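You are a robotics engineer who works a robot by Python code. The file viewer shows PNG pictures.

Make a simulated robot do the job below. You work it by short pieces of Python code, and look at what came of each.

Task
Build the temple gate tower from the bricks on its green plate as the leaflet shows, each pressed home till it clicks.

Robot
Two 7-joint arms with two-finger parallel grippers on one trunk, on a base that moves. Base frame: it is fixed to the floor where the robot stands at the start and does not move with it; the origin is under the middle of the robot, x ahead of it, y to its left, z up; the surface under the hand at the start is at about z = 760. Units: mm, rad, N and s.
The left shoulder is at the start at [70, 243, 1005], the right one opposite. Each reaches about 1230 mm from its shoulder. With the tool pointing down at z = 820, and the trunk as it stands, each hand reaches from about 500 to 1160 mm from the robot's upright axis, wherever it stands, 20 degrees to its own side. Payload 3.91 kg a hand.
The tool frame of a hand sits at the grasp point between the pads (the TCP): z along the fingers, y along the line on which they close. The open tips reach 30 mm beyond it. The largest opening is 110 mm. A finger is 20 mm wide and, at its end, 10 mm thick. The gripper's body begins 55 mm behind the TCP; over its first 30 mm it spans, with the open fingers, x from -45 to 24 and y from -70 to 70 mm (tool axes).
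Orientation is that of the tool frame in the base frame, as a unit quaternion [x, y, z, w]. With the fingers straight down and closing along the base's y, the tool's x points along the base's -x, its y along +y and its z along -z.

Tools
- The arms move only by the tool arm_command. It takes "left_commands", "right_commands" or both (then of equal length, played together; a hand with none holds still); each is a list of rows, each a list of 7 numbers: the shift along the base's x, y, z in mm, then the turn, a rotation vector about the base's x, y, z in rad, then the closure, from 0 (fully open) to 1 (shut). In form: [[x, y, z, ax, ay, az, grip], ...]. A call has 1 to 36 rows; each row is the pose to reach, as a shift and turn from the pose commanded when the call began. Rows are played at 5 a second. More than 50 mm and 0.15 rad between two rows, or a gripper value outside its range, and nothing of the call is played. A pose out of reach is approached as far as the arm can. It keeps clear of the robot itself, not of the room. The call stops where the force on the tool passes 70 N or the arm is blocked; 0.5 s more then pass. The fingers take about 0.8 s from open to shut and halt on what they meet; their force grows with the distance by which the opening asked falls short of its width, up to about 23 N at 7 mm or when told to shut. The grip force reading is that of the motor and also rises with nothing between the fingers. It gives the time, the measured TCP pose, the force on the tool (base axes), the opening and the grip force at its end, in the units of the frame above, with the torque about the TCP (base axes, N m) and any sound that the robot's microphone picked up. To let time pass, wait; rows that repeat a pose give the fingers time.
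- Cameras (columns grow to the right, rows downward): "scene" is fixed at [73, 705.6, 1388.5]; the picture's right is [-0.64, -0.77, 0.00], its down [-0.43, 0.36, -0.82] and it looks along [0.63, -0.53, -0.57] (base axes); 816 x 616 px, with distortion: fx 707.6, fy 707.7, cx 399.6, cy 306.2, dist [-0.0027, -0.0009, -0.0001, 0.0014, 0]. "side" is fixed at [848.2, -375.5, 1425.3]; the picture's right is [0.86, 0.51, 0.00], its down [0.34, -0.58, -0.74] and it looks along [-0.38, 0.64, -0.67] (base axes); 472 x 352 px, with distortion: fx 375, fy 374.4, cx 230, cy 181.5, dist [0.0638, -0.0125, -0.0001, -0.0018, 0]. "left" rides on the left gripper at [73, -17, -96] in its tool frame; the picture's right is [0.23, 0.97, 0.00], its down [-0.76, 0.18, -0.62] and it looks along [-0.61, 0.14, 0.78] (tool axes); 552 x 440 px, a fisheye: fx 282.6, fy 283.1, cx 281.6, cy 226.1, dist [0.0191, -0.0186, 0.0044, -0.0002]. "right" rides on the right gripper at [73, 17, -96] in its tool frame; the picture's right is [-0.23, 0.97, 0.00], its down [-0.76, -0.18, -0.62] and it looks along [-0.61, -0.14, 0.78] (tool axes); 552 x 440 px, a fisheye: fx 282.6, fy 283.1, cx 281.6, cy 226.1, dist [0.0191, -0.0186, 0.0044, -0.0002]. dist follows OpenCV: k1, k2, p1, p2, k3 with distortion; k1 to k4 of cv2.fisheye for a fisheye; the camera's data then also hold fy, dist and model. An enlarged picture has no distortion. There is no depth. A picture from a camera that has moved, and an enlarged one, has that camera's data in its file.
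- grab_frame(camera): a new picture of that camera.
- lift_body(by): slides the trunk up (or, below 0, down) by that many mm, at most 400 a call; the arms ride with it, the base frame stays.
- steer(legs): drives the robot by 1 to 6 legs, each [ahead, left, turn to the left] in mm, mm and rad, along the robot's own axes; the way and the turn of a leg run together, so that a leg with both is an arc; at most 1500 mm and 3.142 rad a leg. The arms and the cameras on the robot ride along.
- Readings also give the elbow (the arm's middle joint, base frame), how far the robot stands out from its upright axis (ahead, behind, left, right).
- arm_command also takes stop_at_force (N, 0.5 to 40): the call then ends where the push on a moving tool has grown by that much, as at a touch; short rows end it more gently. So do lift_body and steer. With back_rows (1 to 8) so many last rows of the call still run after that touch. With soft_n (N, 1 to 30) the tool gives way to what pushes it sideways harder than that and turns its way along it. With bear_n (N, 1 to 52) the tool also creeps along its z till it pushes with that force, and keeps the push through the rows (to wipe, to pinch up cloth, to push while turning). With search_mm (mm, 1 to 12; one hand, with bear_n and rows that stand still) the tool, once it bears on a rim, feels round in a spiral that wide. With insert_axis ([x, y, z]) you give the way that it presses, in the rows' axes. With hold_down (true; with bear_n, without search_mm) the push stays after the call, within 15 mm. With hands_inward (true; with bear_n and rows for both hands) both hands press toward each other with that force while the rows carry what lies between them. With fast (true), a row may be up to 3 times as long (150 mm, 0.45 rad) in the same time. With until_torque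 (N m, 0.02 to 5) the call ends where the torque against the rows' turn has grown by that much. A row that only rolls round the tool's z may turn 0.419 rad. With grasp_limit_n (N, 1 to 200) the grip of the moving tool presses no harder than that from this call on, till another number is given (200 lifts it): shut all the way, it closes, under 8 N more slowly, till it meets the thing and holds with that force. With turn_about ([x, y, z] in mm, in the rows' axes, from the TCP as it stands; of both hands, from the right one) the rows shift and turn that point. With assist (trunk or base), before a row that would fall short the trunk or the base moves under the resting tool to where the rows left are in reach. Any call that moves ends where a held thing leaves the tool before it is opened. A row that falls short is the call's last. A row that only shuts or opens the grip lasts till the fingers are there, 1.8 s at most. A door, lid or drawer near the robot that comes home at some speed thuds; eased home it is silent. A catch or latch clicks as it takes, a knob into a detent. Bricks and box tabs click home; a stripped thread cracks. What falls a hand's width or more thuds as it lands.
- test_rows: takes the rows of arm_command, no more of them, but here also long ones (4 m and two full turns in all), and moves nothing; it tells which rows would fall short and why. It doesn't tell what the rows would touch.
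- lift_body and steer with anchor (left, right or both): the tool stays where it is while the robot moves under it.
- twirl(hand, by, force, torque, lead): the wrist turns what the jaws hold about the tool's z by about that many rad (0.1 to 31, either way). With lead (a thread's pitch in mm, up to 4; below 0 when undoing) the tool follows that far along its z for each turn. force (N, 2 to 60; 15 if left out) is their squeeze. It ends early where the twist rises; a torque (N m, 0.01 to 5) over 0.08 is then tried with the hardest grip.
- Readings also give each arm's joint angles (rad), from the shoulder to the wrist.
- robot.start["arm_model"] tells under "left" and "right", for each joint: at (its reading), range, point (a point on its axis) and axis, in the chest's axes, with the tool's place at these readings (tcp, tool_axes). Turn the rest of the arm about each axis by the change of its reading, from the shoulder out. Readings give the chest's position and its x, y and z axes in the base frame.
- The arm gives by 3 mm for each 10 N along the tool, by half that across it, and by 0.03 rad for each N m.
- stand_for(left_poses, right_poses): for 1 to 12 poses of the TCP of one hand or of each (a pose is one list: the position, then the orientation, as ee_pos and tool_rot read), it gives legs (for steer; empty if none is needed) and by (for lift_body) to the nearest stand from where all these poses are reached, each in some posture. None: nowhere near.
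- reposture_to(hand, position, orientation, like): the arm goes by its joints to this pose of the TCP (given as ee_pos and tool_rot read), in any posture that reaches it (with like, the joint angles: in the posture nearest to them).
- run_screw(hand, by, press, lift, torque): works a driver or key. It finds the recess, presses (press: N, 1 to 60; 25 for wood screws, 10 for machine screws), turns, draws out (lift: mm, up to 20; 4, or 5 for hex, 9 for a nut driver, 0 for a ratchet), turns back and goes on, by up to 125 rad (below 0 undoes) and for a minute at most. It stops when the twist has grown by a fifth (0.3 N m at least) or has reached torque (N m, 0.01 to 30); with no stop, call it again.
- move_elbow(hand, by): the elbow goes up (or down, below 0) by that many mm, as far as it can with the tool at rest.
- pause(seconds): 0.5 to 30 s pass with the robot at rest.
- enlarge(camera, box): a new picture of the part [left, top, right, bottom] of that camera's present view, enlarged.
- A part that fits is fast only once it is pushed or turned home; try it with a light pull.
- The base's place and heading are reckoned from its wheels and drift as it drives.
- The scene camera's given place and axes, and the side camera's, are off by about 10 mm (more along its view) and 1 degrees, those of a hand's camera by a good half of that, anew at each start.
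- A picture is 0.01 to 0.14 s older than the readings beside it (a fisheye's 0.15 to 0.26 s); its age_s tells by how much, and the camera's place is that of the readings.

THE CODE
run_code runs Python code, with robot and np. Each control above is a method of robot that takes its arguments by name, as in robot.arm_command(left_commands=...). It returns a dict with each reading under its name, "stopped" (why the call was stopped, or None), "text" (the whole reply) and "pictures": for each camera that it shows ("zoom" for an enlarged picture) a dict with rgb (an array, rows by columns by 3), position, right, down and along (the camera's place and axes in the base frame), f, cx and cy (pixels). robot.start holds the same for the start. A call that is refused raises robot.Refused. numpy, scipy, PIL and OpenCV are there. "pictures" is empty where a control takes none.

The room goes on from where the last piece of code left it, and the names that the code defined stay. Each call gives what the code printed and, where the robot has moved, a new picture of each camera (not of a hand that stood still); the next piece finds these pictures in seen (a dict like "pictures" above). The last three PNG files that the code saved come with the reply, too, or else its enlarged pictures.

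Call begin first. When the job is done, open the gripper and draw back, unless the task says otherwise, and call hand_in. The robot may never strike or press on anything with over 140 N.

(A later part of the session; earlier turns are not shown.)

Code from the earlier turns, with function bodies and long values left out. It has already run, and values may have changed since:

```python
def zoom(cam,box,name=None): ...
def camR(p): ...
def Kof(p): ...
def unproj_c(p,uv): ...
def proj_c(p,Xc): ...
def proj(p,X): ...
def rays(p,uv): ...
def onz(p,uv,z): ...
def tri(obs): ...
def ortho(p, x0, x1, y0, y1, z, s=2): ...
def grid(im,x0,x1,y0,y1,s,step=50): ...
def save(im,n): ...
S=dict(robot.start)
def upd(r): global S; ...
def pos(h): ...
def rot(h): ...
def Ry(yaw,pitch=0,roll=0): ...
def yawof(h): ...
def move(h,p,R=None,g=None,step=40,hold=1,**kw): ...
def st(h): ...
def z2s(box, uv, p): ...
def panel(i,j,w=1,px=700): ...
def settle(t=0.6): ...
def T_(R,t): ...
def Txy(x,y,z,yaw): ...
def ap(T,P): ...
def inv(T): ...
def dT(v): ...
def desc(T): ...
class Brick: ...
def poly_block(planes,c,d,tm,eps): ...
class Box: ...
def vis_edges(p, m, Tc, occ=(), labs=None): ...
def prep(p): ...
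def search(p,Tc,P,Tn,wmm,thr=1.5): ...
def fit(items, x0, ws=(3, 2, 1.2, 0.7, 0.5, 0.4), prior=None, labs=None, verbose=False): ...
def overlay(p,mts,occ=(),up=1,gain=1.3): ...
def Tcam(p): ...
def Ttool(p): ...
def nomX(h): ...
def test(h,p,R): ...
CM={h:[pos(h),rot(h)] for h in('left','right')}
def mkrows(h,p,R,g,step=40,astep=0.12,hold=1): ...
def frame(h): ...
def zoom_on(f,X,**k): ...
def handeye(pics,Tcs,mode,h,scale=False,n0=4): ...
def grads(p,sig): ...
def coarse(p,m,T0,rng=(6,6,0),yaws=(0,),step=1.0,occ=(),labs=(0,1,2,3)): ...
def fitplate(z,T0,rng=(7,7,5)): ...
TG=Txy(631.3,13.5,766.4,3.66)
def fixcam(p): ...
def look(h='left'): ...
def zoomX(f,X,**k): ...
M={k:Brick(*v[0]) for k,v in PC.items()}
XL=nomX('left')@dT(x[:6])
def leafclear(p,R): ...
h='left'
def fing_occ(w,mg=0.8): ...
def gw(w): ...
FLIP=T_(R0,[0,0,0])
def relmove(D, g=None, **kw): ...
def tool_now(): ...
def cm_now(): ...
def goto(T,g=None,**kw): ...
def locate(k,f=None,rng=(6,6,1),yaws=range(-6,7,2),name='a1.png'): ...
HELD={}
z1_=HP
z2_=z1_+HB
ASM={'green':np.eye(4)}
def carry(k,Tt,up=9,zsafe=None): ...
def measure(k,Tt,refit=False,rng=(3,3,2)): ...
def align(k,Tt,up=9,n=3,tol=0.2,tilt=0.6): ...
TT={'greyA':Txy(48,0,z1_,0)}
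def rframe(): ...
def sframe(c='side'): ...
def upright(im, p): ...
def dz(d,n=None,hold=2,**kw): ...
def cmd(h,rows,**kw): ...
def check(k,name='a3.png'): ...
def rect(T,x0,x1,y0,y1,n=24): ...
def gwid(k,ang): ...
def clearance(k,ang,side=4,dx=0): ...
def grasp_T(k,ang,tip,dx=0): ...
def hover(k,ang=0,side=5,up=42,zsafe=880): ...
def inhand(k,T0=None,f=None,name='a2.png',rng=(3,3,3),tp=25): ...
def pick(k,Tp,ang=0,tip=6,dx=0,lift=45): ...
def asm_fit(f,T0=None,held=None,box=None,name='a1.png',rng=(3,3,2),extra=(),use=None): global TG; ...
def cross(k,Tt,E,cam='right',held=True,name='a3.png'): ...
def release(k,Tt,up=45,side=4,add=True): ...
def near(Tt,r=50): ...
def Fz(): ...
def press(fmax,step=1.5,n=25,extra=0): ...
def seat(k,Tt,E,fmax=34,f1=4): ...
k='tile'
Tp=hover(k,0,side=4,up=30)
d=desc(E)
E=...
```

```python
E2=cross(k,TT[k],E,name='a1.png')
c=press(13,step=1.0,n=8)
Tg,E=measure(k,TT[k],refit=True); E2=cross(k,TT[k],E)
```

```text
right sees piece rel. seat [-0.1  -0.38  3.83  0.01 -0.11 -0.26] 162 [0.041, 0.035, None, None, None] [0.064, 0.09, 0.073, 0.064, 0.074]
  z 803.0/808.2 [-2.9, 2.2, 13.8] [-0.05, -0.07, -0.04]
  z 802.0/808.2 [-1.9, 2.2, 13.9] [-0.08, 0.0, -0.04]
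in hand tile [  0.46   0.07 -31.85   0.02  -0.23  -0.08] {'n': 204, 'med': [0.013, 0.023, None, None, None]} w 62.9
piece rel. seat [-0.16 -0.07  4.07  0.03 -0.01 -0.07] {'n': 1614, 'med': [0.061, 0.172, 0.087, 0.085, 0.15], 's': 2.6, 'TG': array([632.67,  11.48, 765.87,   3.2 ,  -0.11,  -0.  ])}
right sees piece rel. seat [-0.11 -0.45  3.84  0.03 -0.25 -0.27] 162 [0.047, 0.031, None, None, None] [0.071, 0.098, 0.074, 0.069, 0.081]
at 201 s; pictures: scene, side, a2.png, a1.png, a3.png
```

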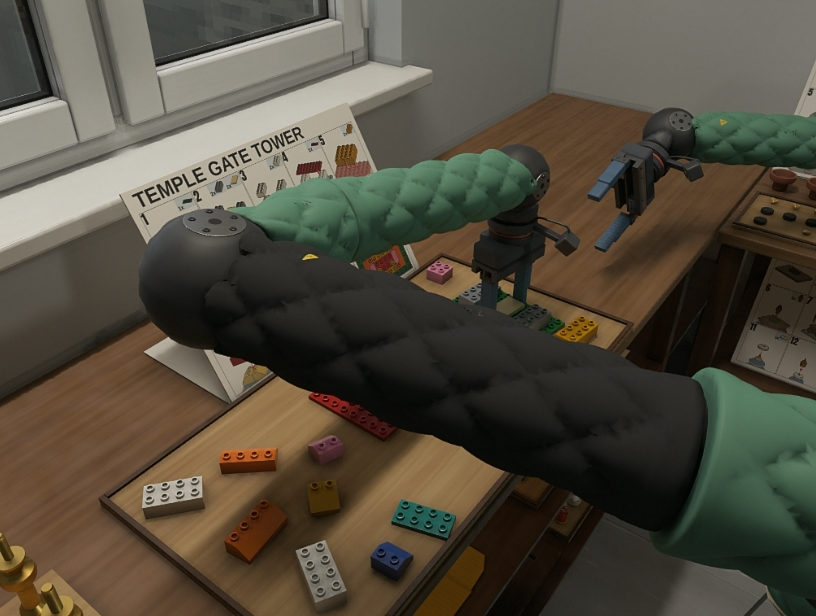

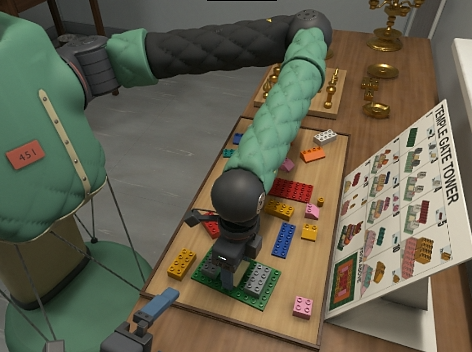

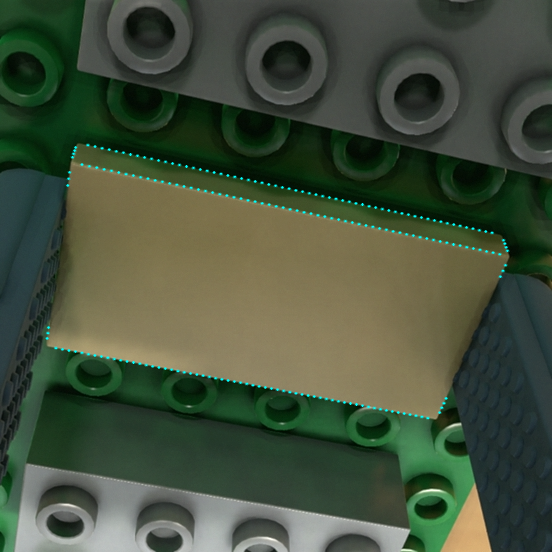

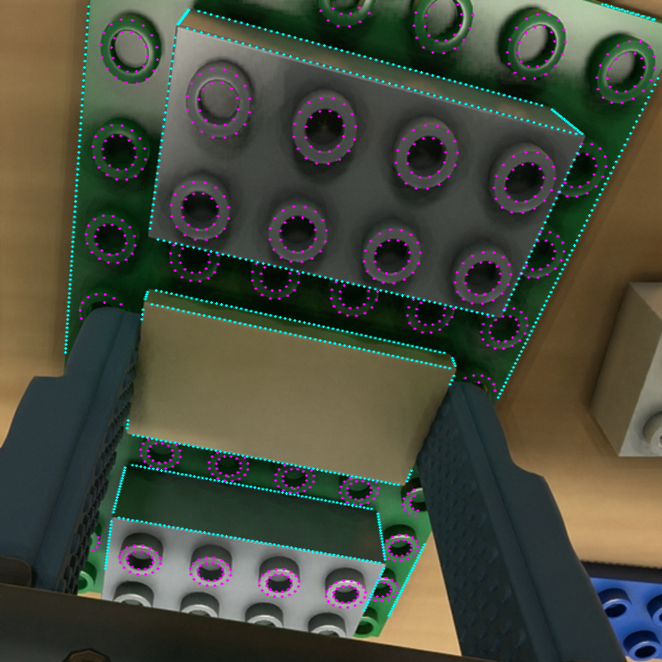

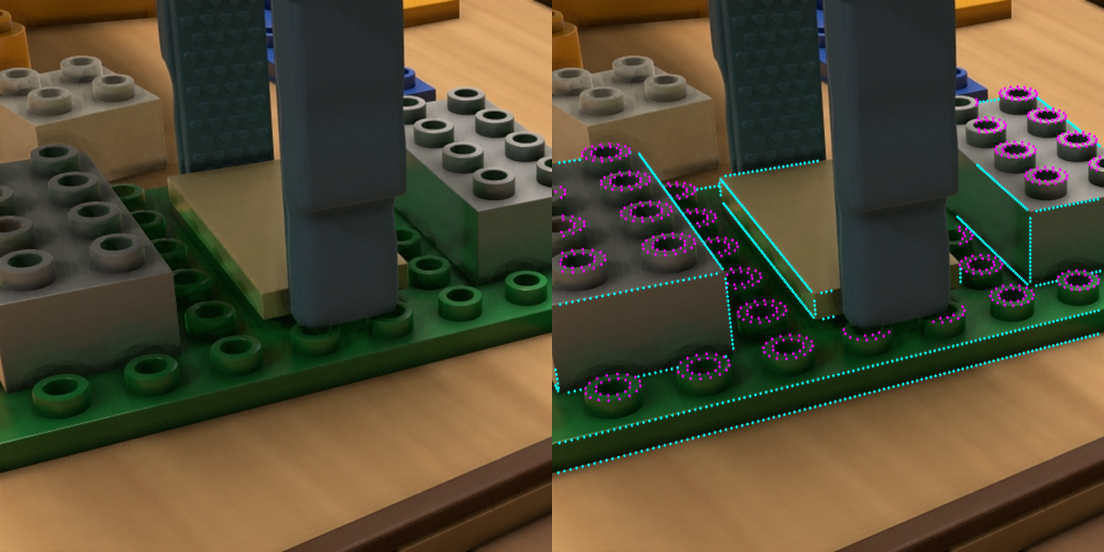

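```python
TIP=31.3
release(k,TT[k],add=False,up=25); settle(); E=cross(k,TT[k],Txy(0,0,3.3,0),held=False)
def loose(k,Tt,E0):
    # left camera: a piece lying loose on its seat
    f=look(); T0=inv(Tcam(f))@TG
    Tc,info,z=asm_fit(f,box=near(Tt),name=None,extra=[(M[k],T0@Tt@E0)])
    T1=Tc@Tt@E0; occ=fing_occ(f['w'])+[(M[j],Tc@ASM[j]) for j in ASM if j!=k]
    x,i2=fit([(z,M[k],lambda x:T1@dT(x),lambda x:occ)],np.zeros(6),ws=(1.5,1,.7,.5,.4),prior=lambda x:x*[.1,.1,.1,10,10,3])
    E=E0@dT(x); print('left sees',desc(E),i2); save(overlay(z,[(M[j],Tc@ASM[j]) for j in ASM]+[(M[k],Tc@Tt@E)],fing_occ(f['w'])),'a1.png'); return XL@Tc,E
Tg,E=loose(k,TT[k],Txy(0,0,3.3,0))
```

```text
right sees piece rel. seat [-0.08 -0.38  3.82 -0.01  0.05 -0.21] 237 [0.038, 0.034, None, None, None] [0.067, 0.105, 0.072, 0.068, 0.085]
left sees [-0.17 -0.07  4.08  0.08  0.01  0.1 ] {'n': 249, 'med': [0.02, 0.048, None, None, None]}
at 206 s; pictures: scene, left, side, a3.png, a1.png
```

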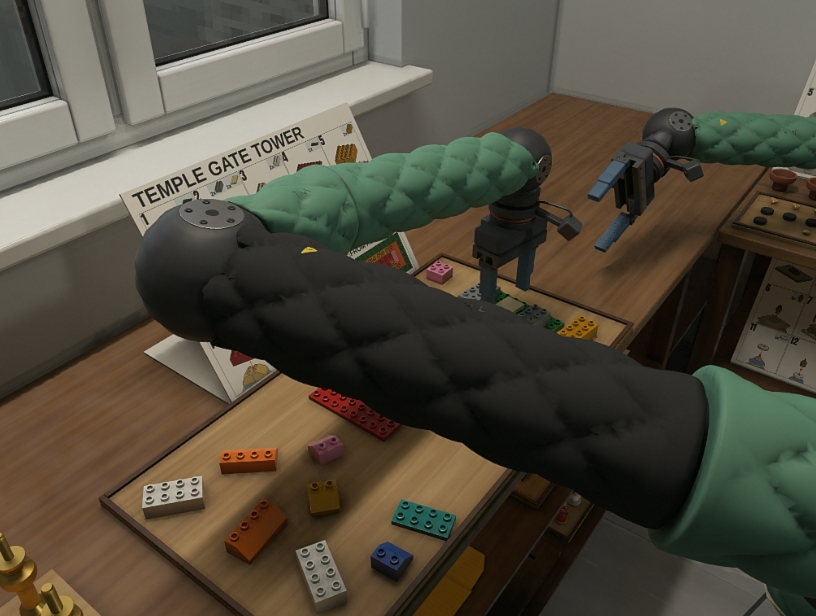

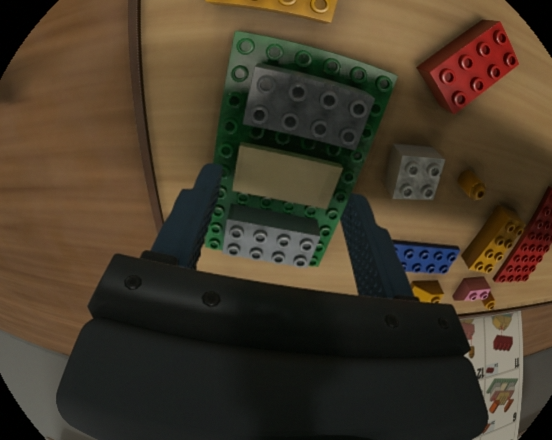

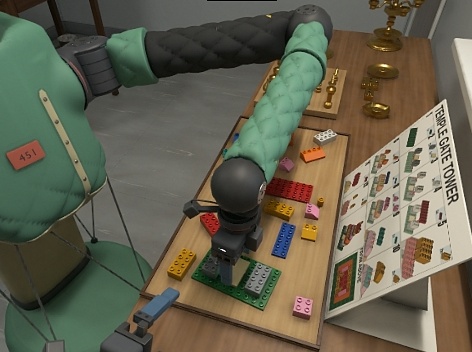

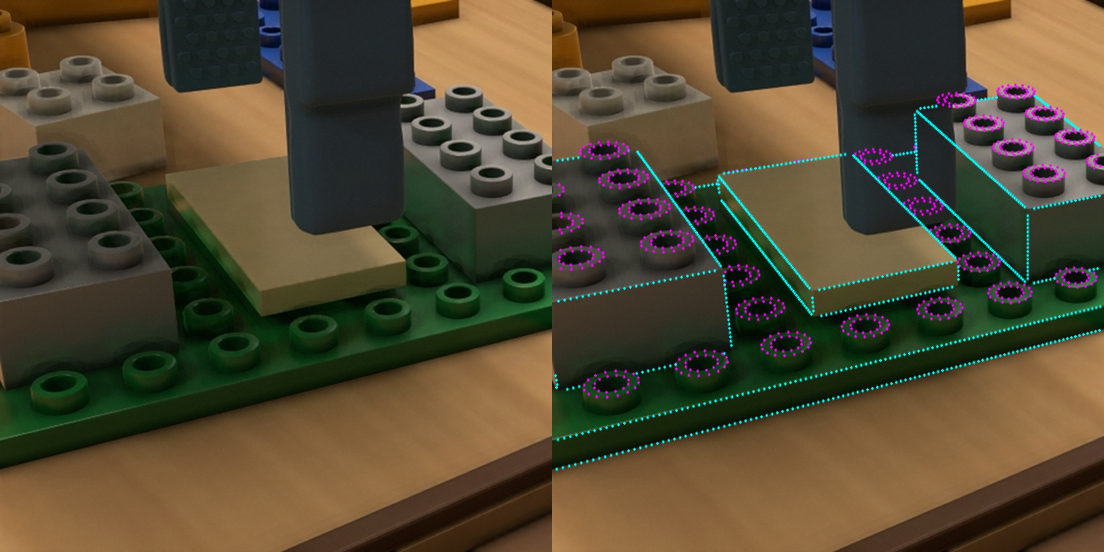

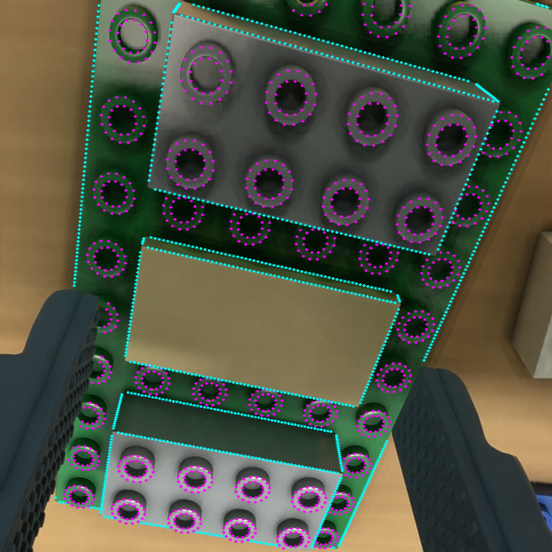

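```python
def toppress(Tg,Tt,top,w=20,dx=0,dy=0,fmax=38,ang=0):
    # Tg: plate in tool frame; top: height of the pressed surface over the seat
    cmd(h,[[0,0,0,0,0,0,gw(w)]]*3)
    relmove(Tg@Tt@Txy(dx,dy,top+TIP+2.5,ang)@FLIP,step=6)
    dz(-2.0); c=press(fmax)
    if c: dz(-1.0); print('  ',S[h+'_force'])
    return c
def liftoff(up=25):
    F=S[h+'_force'][2]; dz(0.38*max(F,0)+2,n=3,hold=0); move(h,CM[h][0]+[0,0,up],None,step=15)
c=toppress(Tg,TT[k],4+6.3); print(c)
liftoff(30); settle(); E=cross(k,TT[k],Txy(0,0,0 if c else 3,0),held=False)
```

```text
z 812.2/814.6 [-0.4, 0.5, 2.7] [0.01, 0.0, -0.02]
  z 810.7/814.5 [-1.2, 0.5, 6.1] [0.0, 0.04, 0.0]
  z 809.2/813.3 [-2.5, -0.1, 11.5] [0.0, 0.1, 0.03]
  z 807.7/813.2 [-1.8, 2.3, 12.5] [0.04, 0.03, 0.01]
  z 806.2/813.1 [-2.4, 1.7, 16.2] [0.04, 0.1, -0.02]
  z 804.7/813.4 [-3.7, 2.7, 20.7] [0.04, 0.12, 0.0]
  z 803.2/813.3 [-0.5, 0.0, 23.8] [0.06, 0.03, -0.05]
>> heard: click
  z 801.7/810.5 [-2.5, 2.1, 20.5] [0.08, 0.07, -0.01]
   [-2.6, 3.0, 23.2]
True
right sees piece rel. seat [-0.05 -0.37  0.23 -0.03 -0.21  0.07] 265 [0.028, 0.032, None, None, None] [0.073, 0.106, 0.075, 0.068, 0.087]
at 218 s; pictures: scene, left, side, a3.png
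```

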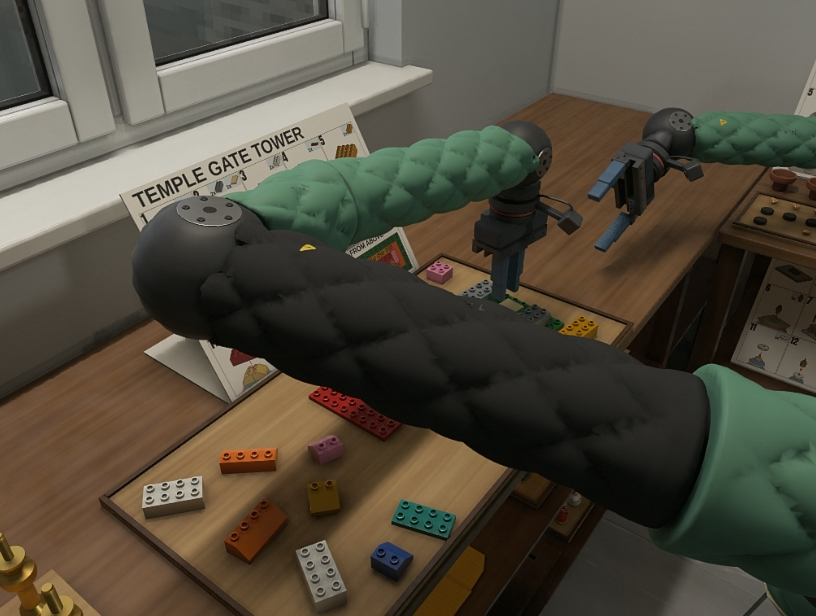

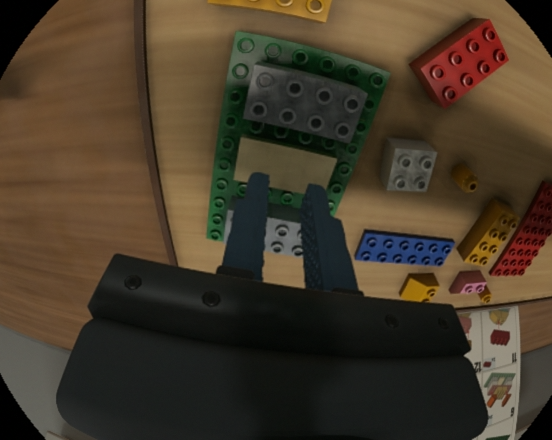

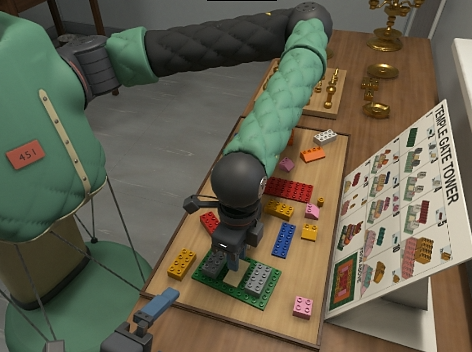

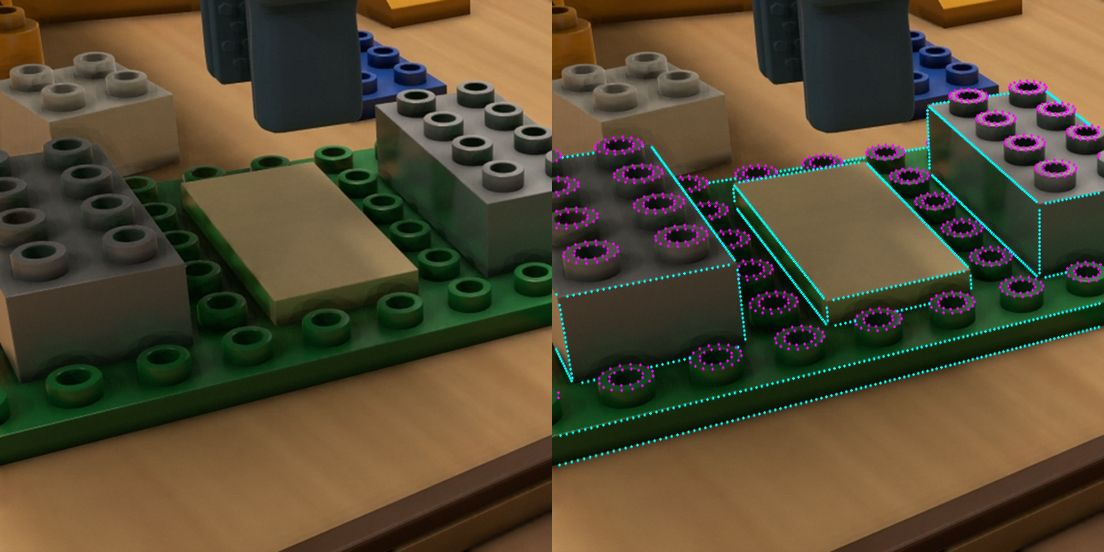

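```python
ASM['tile']=TT['tile']
move(h,[*CM[h][0][:2],880],None,hold=0)
test(h,(625,556,880),63)
k='whiteA'; Tp=hover(k,90); pick(k,Tp,90)
```

```text
(625, 556, 880) every row is in reach
whiteA [626.31 555.51 767.31 -26.99   0.01   0.13] {'n': 602, 'med': [0.037, 0.035, 0.072, 0.074, 0.136]} score 2.38
left pos [627.7 555.4 801.4] rv [-0.12 -0.12 63.09] F [0.3, -0.1, -0.7] T [-0.02, -0.01, -0.03] w 31.3 22.9
in hand whiteA [ -0.07   0.08 -35.98 -90.14   0.05  -0.01] {'n': 479, 'med': [0.02, 0.065, 0.034, 0.045, 0.076]} w 31.3
at 231 s; pictures: scene, left, side, a2.png
```

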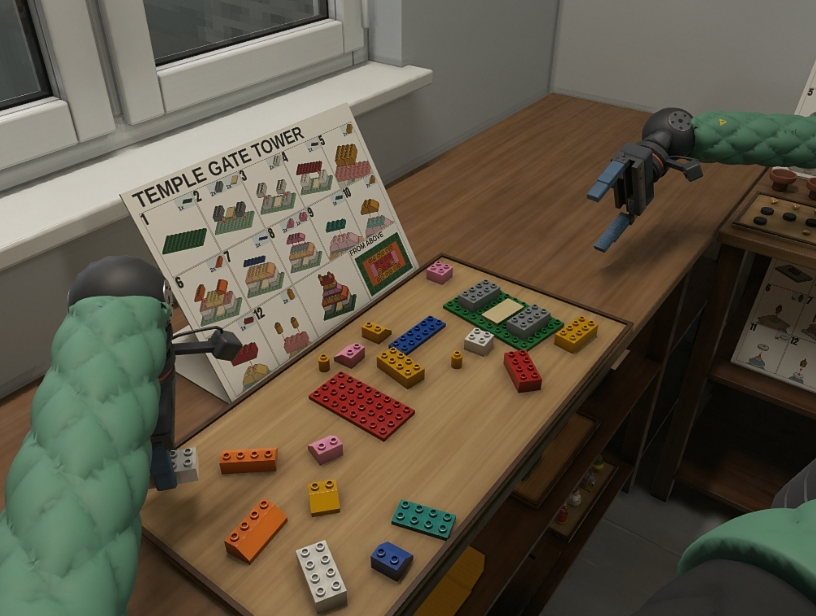

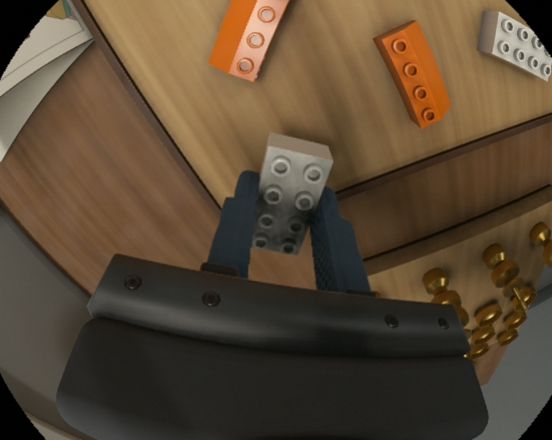

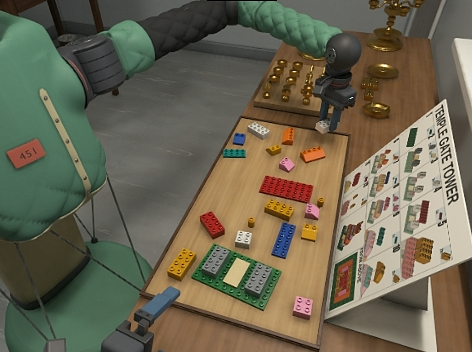

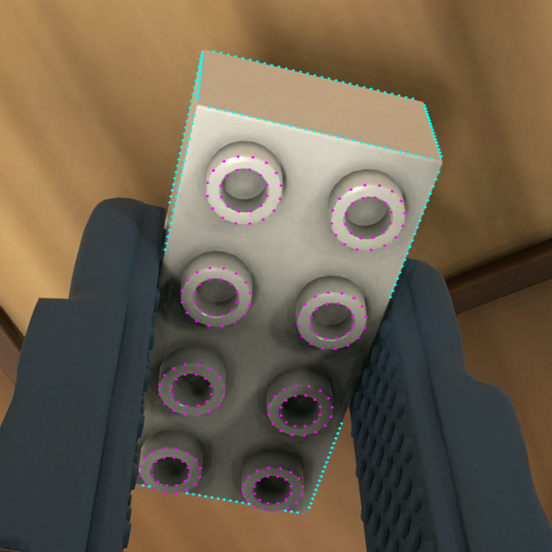

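```python
def place(k,fmax=34,zsafe=885,up=45,side=4):
    carry(k,TT[k],zsafe=zsafe); E=align(k,TT[k],up=7,n=4,tol=0.35)
    d=desc(E)
    if np.hypot(d[0],d[1])>0.7 or abs(d[2]-7)>1.5: print('not aligned'); return False
    c,E=seat(k,TT[k],E,fmax)
    if c: release(k,TT[k],up=up,side=side); settle(); check(k)
    return c
TT['whiteA']=Txy(48,0,z2_,180)
print(place(k))
```

```text
in hand whiteA [ -0.14   0.05 -35.81 -90.14   0.01   0.01] {'n': 467, 'med': [0.038, 0.038, 0.066, 0.045, 0.106]} w 31.3
piece rel. seat [ 1.66 -0.02 15.79  0.03 -0.26  0.01] {'n': 1054, 'med': [0.056, 0.087, 0.081, 0.087, 0.251], 's': 2.81, 'TG': array([632.54,  13.92, 765.77,   3.24,  -0.03,   0.08])}
piece rel. seat [-0.19  0.28  6.82  0.04 -0.23  0.07] {'n': 1018, 'med': [0.046, 0.079, 0.082, 0.102, 0.226], 's': 2.47, 'TG': array([632.96,  14.34, 766.7 ,   3.23,  -0.09,   0.06])}
  z 831.0/831.4 [0.8, -0.3, 0.9] [-0.01, -0.01, 0.01]
  z 830.0/831.4 [-0.5, -0.2, 4.0] [0.05, 0.03, 0.01]
  z 829.0/831.3 [-0.8, 0.9, 5.7] [0.01, 0.03, -0.01]
piece rel. seat [ 0.19 -0.18  3.62  0.04 -0.26  0.01] {'n': 989, 'med': [0.034, 0.074, 0.082, 0.088, 0.185], 's': 2.95, 'TG': array([634.07,  13.38, 766.17,   3.22,  -0.11,   0.  ])}
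  z 827.5/831.2 [-1.6, 1.2, 8.3] [-0.02, 0.01, -0.03]
  z 826.0/831.0 [-2.1, 2.0, 12.4] [0.03, 0.0, -0.01]
  z 824.5/830.7 [-2.0, 1.8, 15.9] [0.03, 0.08, 0.04]
  z 823.0/830.5 [-1.8, 2.4, 17.3] [0.02, 0.04, 0.01]
  z 821.5/829.6 [-1.9, 2.1, 15.9] [0.13, 0.05, -0.04]
>> heard: click
  z 820.0/827.3 [-1.9, 1.7, 17.6] [0.08, 0.09, 0.04]
in hand whiteA [ -0.17   0.08 -35.71 -90.03   0.17   0.06] {'n': 470, 'med': [0.04, 0.1, 0.073, 0.057, 0.117]} w 31.3
piece rel. seat [-0.02 -0.15  0.27  0.14 -0.05 -0.  ] {'n': 943, 'med': [0.051, 0.074, 0.075, 0.085, 0.207], 's': 2.96, 'TG': array([634.07,  13.39, 765.67,   3.23,  -0.06,  -0.06])}
right sees piece rel. seat [-0.24 -0.65 -0.22  0.28 -0.31 -0.15] 522 [0.089, 0.042, 0.098, 0.068, 0.091] [0.046, 0.097, 0.069, 0.052, 0.071]
True
at 254 s; pictures: scene, left, side, a2.png, a1.png, a3.png
```

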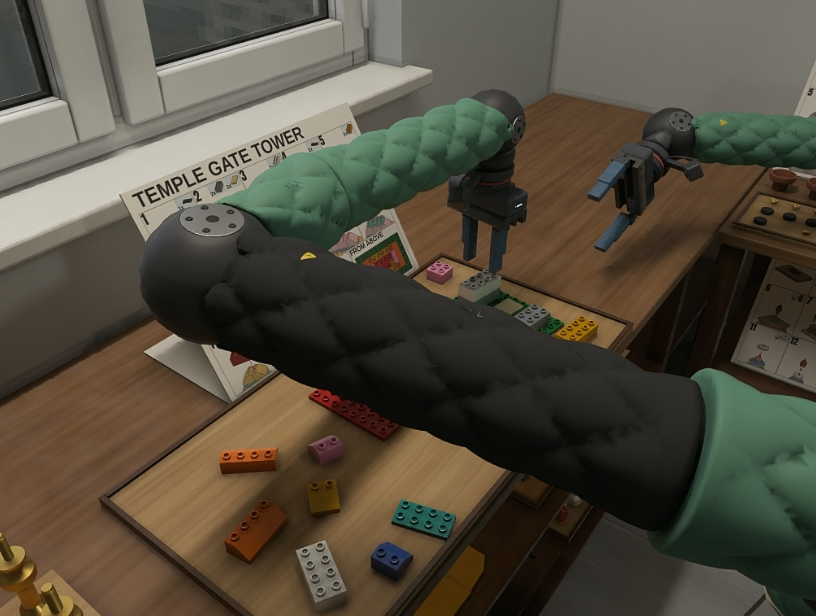

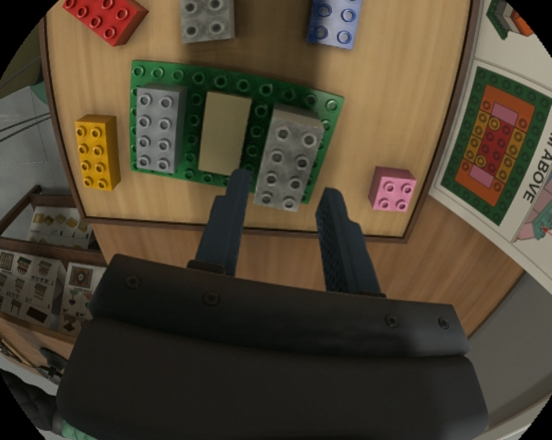

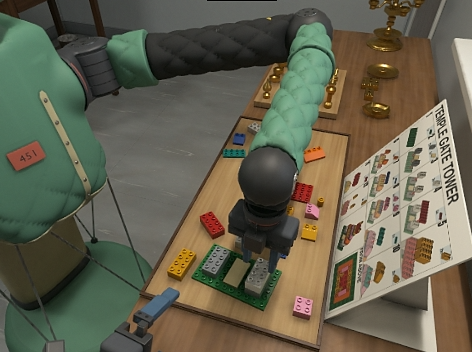

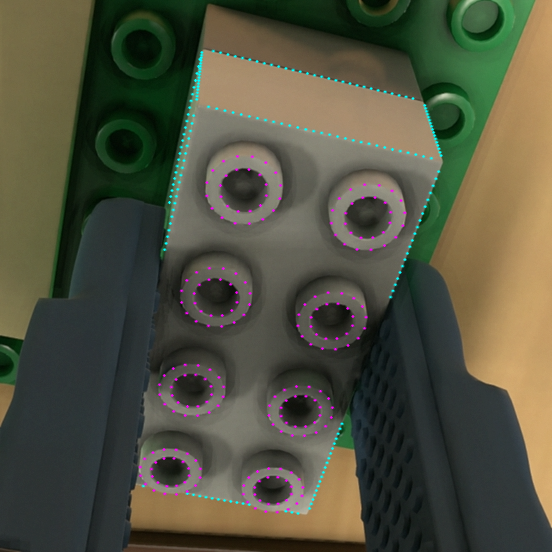

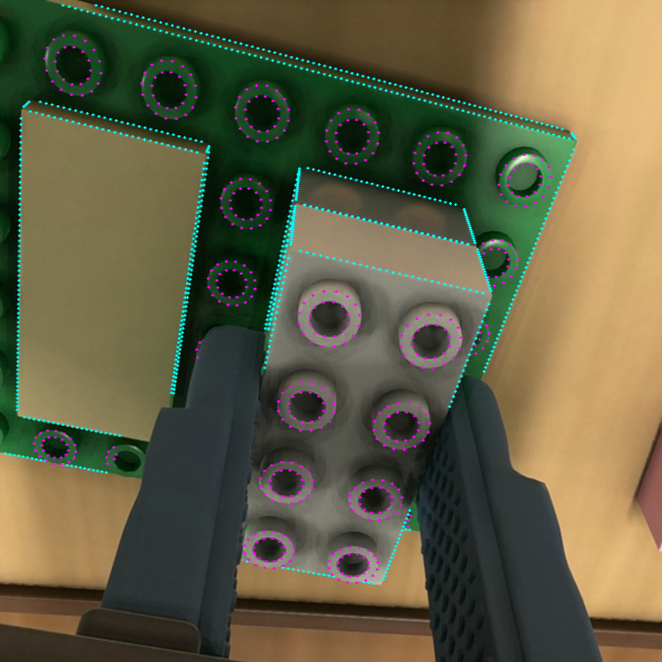

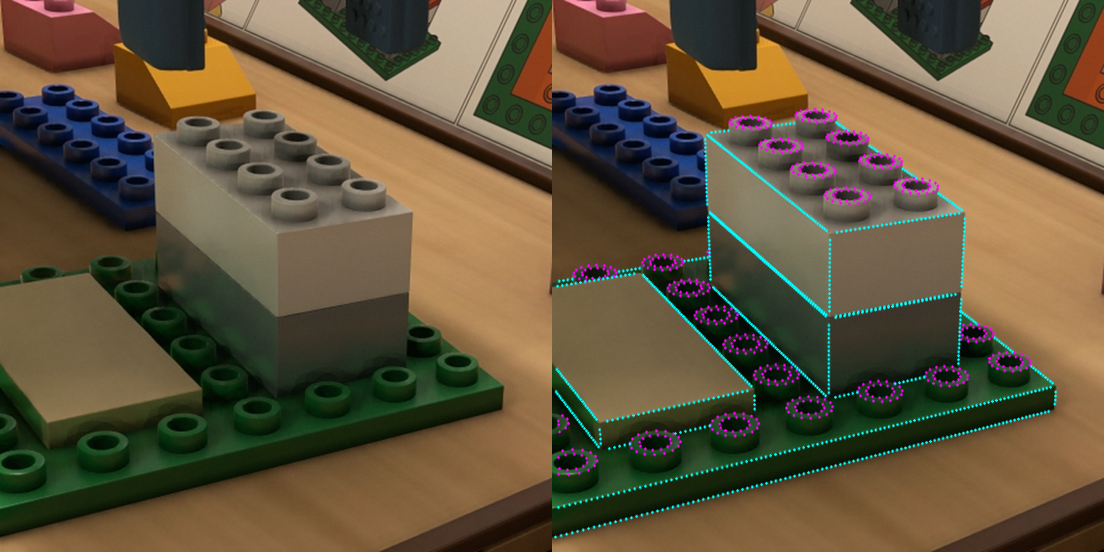

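```python
move(h,[*CM[h][0][:2],890],None,hold=0)
move(h,(560,350,890),Ry(-20),hold=0)
k='whiteB'
if test(h,(438,490,803),-16.5):
    Tp=hover(k,-90); print(S['left_elbow']); pick(k,Tp,-90)
```

```text
(438, 490, 803) every row is in reach
whiteB [438.57 488.02 766.5   73.85  -0.1   -0.01] {'n': 596, 'med': [0.059, 0.076, 0.088, 0.06, 0.165]} score 2.33
[27.0, 784.5, 971.5]
left pos [439.4 487.8 803.3] rv [  0.11  -0.46 -16.32] F [-0.5, -0.4, 1.2] T [0.01, -0.02, 0.02] w 30.9 22.9
in hand whiteB [ -1.07   0.09 -35.8   89.87   0.22   0.02] {'n': 472, 'med': [0.027, 0.006, 0.065, 0.049, 0.117]} w 30.9
at 267 s; pictures: scene, left, side, a2.png
```

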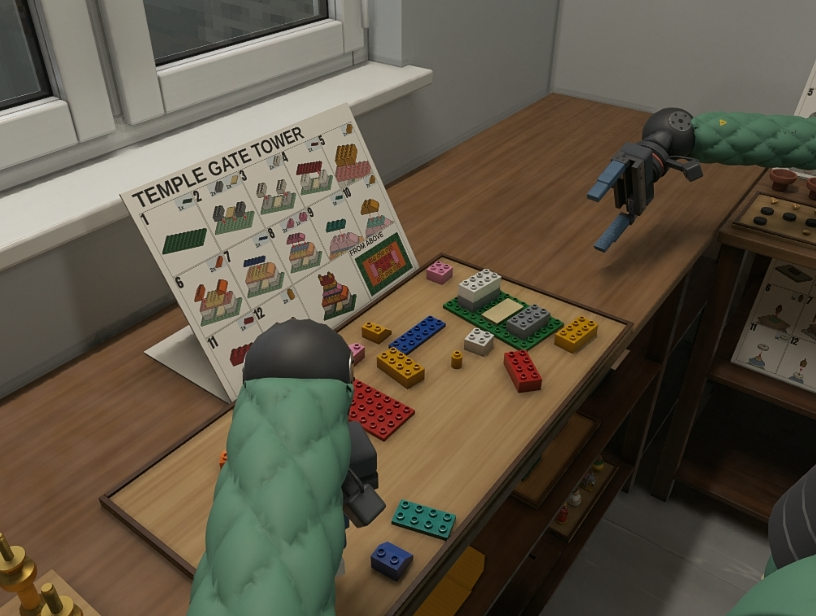

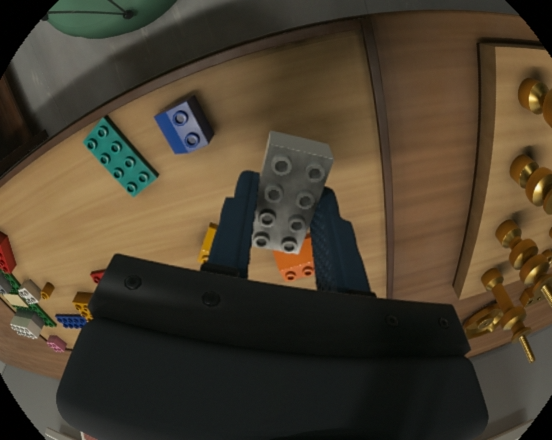

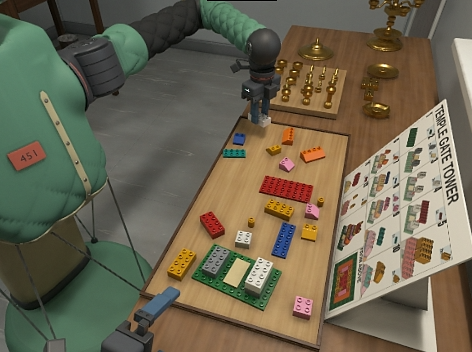

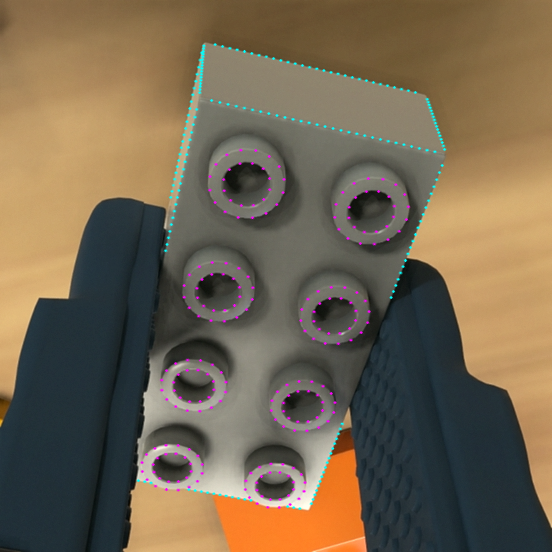

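```python
TT['whiteB']=Txy(-48,0,z2_,0)
print(place(k))
```

```text
in hand whiteB [ -1.22   0.06 -35.53  89.87   0.23   0.11] {'n': 476, 'med': [0.044, 0.04, 0.06, 0.046, 0.113]} w 30.9
piece rel. seat [ 0.53 -1.64 15.02 -0.13  0.3  -0.12] {'n': 1508, 'med': [0.07, 0.063, 0.091, 0.097, 0.126], 's': 2.64, 'TG': array([633.12,  14.56, 767.27,   3.32,   0.1 ,   0.07])}
piece rel. seat [ 0.03  0.16  7.79 -0.13  0.31 -0.17] {'n': 1449, 'med': [0.08, 0.047, 0.095, 0.095, 0.118], 's': 2.67, 'TG': array([632.93,  14.48, 766.79,   3.4 ,   0.09,   0.12])}
  z 830.6/831.3 [-0.1, 0.3, 2.1] [0.03, 0.02, 0.01]
  z 829.6/831.3 [-1.0, 1.1, 3.2] [0.02, 0.03, 0.02]
  z 828.6/831.1 [-1.0, 0.5, 6.0] [0.02, 0.0, 0.0]
piece rel. seat [-0.    0.04  3.29 -0.04  0.29 -0.11] {'n': 1423, 'med': [0.07, 0.058, 0.095, 0.098, 0.117], 's': 2.74, 'TG': array([633.26,  15.08, 766.65,   3.3 ,   0.03,  -0.03])}
  z 827.1/831.1 [-1.1, 1.8, 8.5] [0.01, 0.01, 0.01]
  z 825.6/831.0 [-1.2, 0.6, 13.7] [0.06, 0.04, 0.02]
  z 824.1/830.8 [-2.0, 1.7, 16.7] [0.1, 0.05, -0.02]
  z 822.6/830.7 [-2.1, 2.9, 18.6] [0.09, 0.07, 0.02]
>> heard: click
  z 821.1/827.0 [-3.6, 1.4, 17.1] [0.08, 0.14, 0.0]
in hand whiteB [ -1.16   0.09 -35.57  89.89   0.2    0.05] {'n': 477, 'med': [0.032, 0.066, 0.066, 0.052, 0.108]} w 30.9
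piece rel. seat [ 0.07 -0.01  0.13 -0.03  0.18 -0.25] {'n': 1486, 'med': [0.076, 0.048, 0.099, 0.108, 0.114], 's': 2.82, 'TG': array([630.76,  15.22, 765.57,   3.32,   0.03,   0.14])}
right sees piece rel. seat [-0.02  0.1   0.16  0.14  0.39  0.11] 553 [0.055, 0.12, 0.1, 0.065, 0.136] [0.028, 0.062, 0.06, 0.076, 0.084]
True
at 288 s; pictures: scene, left, side, a2.png, a1.png, a3.png
```

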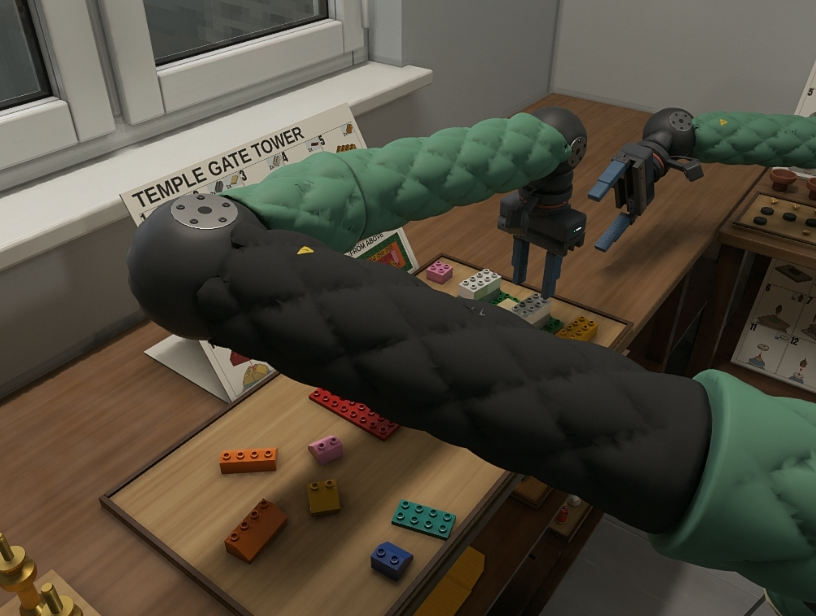

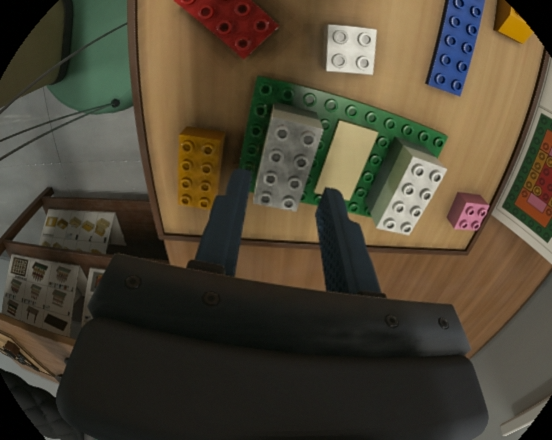

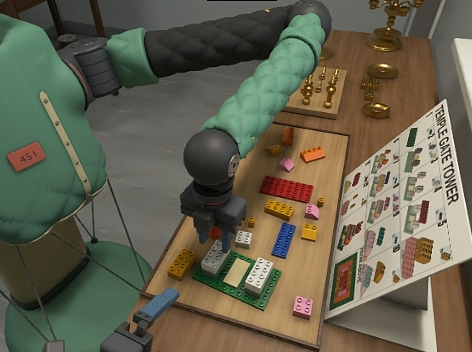

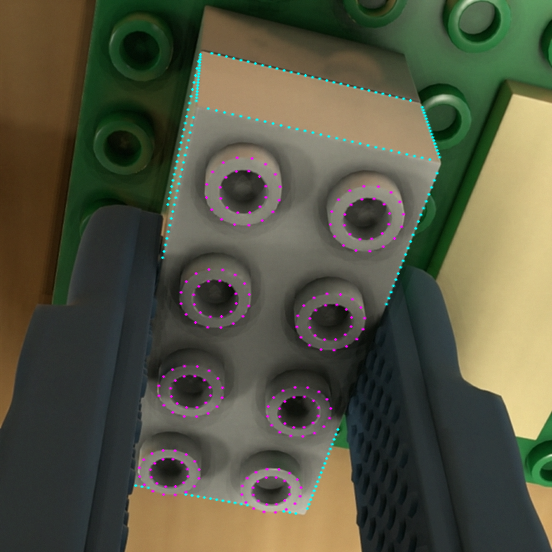

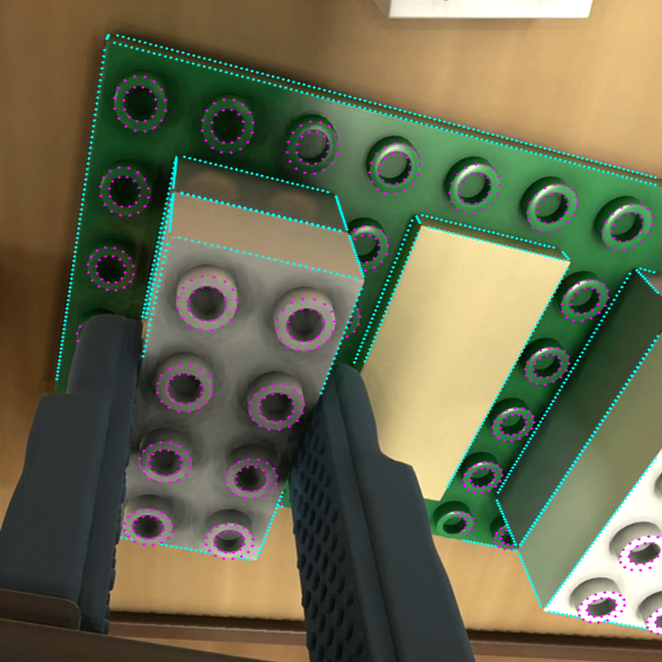

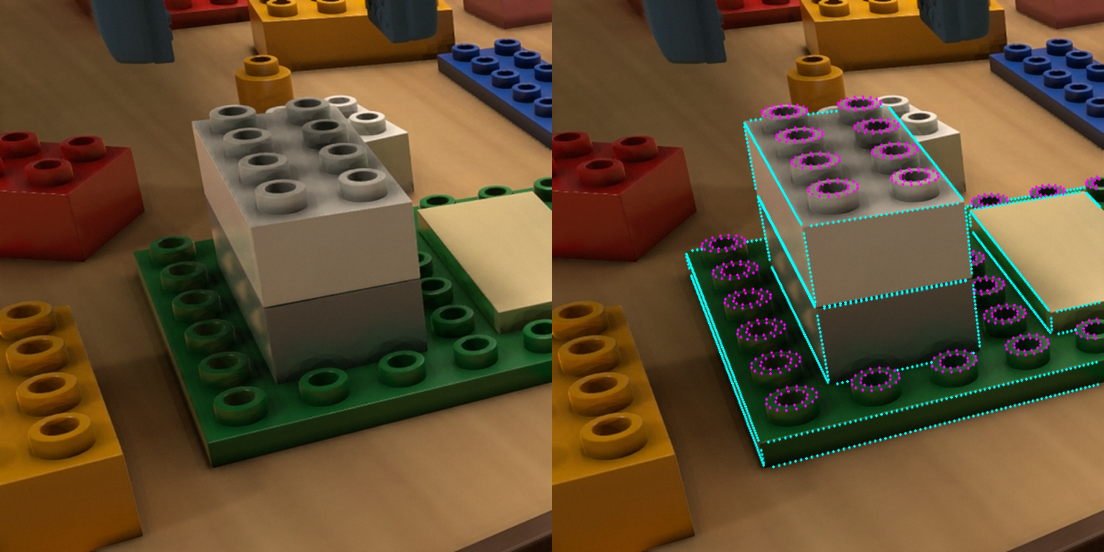

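```python
def seam(T,name,cam='right',V=None):
    f=rframe() if cam=='right' else sframe(cam)
    z=zoomX(f,ap(TG@T,V if V is not None else [[0,-32,0]]),minw=60); im=upright(np.clip(z['rgb']*1.6,0,255).astype(np.uint8),z)
    if name: save(im,name)
    return im
a=seam(TT['whiteB'],None); b=seam(TT['whiteA'],None)
f=look(); Tc,info,z=asm_fit(f,box=near(TT[k]),name=None)
c=toppress(XL@Tc,TT[k],19.2+4.3,w=4,ang=-90,fmax=28); liftoff(30); settle()
save(np.hstack([a,seam(TT['whiteB'],None),b]),'a1.png')
```

```text
z 846.0/847.2 [-0.4, 0.2, 2.2] [0.01, 0.0, -0.01]
  z 844.5/846.9 [-0.9, -0.8, 5.9] [0.05, 0.06, -0.02]
  z 843.0/846.9 [-0.8, 0.4, 7.9] [0.04, 0.05, 0.01]
  z 841.5/846.9 [-1.6, 2.1, 14.1] [0.04, 0.06, -0.02]
  z 840.0/846.9 [-1.5, 0.7, 17.1] [0.08, 0.1, -0.02]
  z 838.5/846.8 [-2.4, 2.4, 21.4] [0.04, 0.09, 0.05]
  z 837.0/846.7 [-3.3, 2.7, 24.3] [0.06, 0.11, 0.02]
  z 835.5/846.7 [-2.8, 3.3, 28.5] [0.06, 0.1, -0.04]
at 300 s; pictures: scene, left, side, a1.png
```

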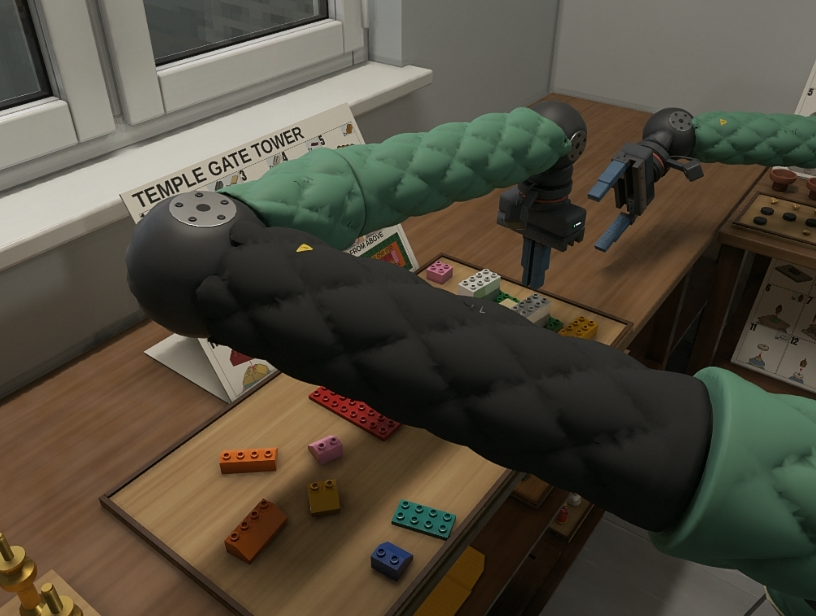

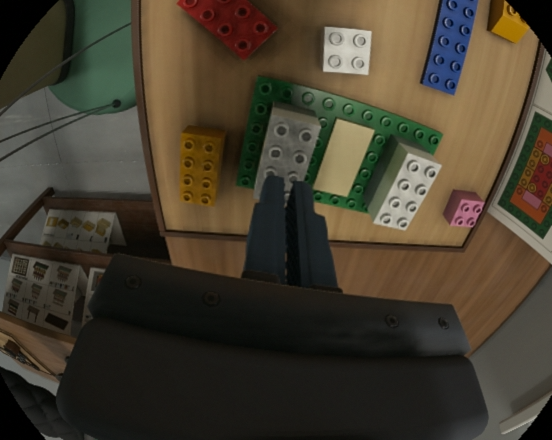

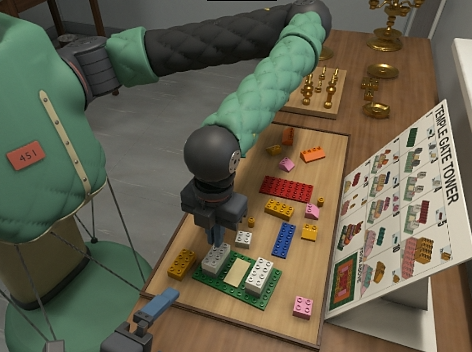

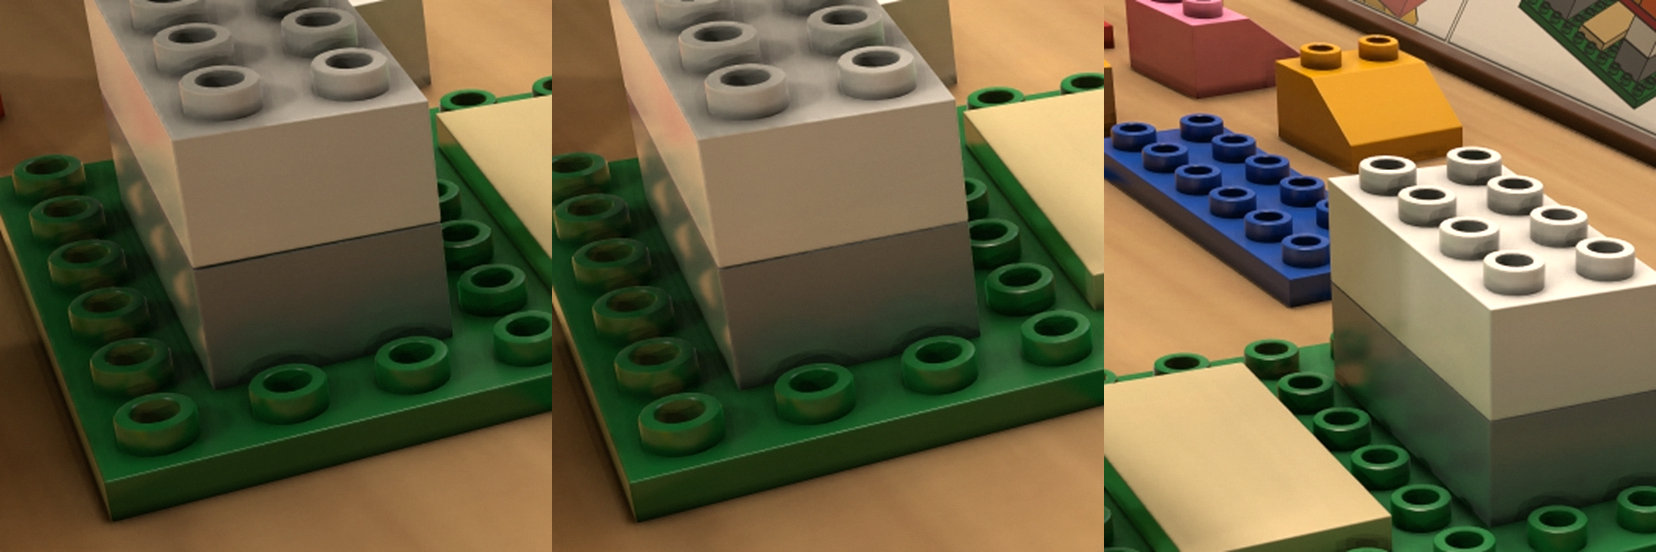

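```python
def firm(F):
    for i in range(6):
        if Fz()>F-1.5: break
        r=dz(-min(3,max(.8,(F-Fz())*.38)))
    print('  firm',S[h+'_force'])
def seat(k,Tt,E,fmax=34,f1=4,ff=27):
    dz(-(desc(E)[2]-4.0))
    c=press(f1,step=1.0,n=8)
    Tg,E=measure(k,Tt); d=desc(E)
    if not c:
        if np.hypot(d[0],d[1])>0.9 or d[2]>4.6: print('NOT ENTERED'); return False,E
        c=press(fmax)
    if c: firm(ff)
    Tg,E=measure(k,Tt,refit=True); return c,E
def place(k,fmax=34,zsafe=885,up=45,side=4,ff=27):
    carry(k,TT[k],zsafe=zsafe); E=align(k,TT[k],up=7,n=4,tol=0.35)
    d=desc(E)
    if np.hypot(d[0],d[1])>0.7 or abs(d[2]-7)>1.5: print('not aligned'); return False
    c,E=seat(k,TT[k],E,fmax,ff=ff)
    if c: release(k,TT[k],up=up,side=side); settle(); check(k)
    return c
k='redP'; Tp=hover(k,0,up=32,zsafe=890); pick(k,Tp,0,tip=2.0,lift=50)
```

```text
redP [616.03 299.96 766.43  11.52  -0.09   0.04] {'n': 1563, 'med': [0.121, 0.013, 0.082, 0.049, 0.112]} score 2.32
left pos [616.8 301.1 797.5] rv [-0.11 -0.11 11.48] F [-0.4, -0.9, 0.4] T [0.03, -0.03, 0.04] w 62.9 22.8
in hand redP [ -0.81   0.08 -31.56   0.05  -0.07   0.09] {'n': 1395, 'med': [0.039, 0.011, 0.08, 0.05, 0.077]} w 62.9
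at 311 s; pictures: scene, left, side, a2.png
```

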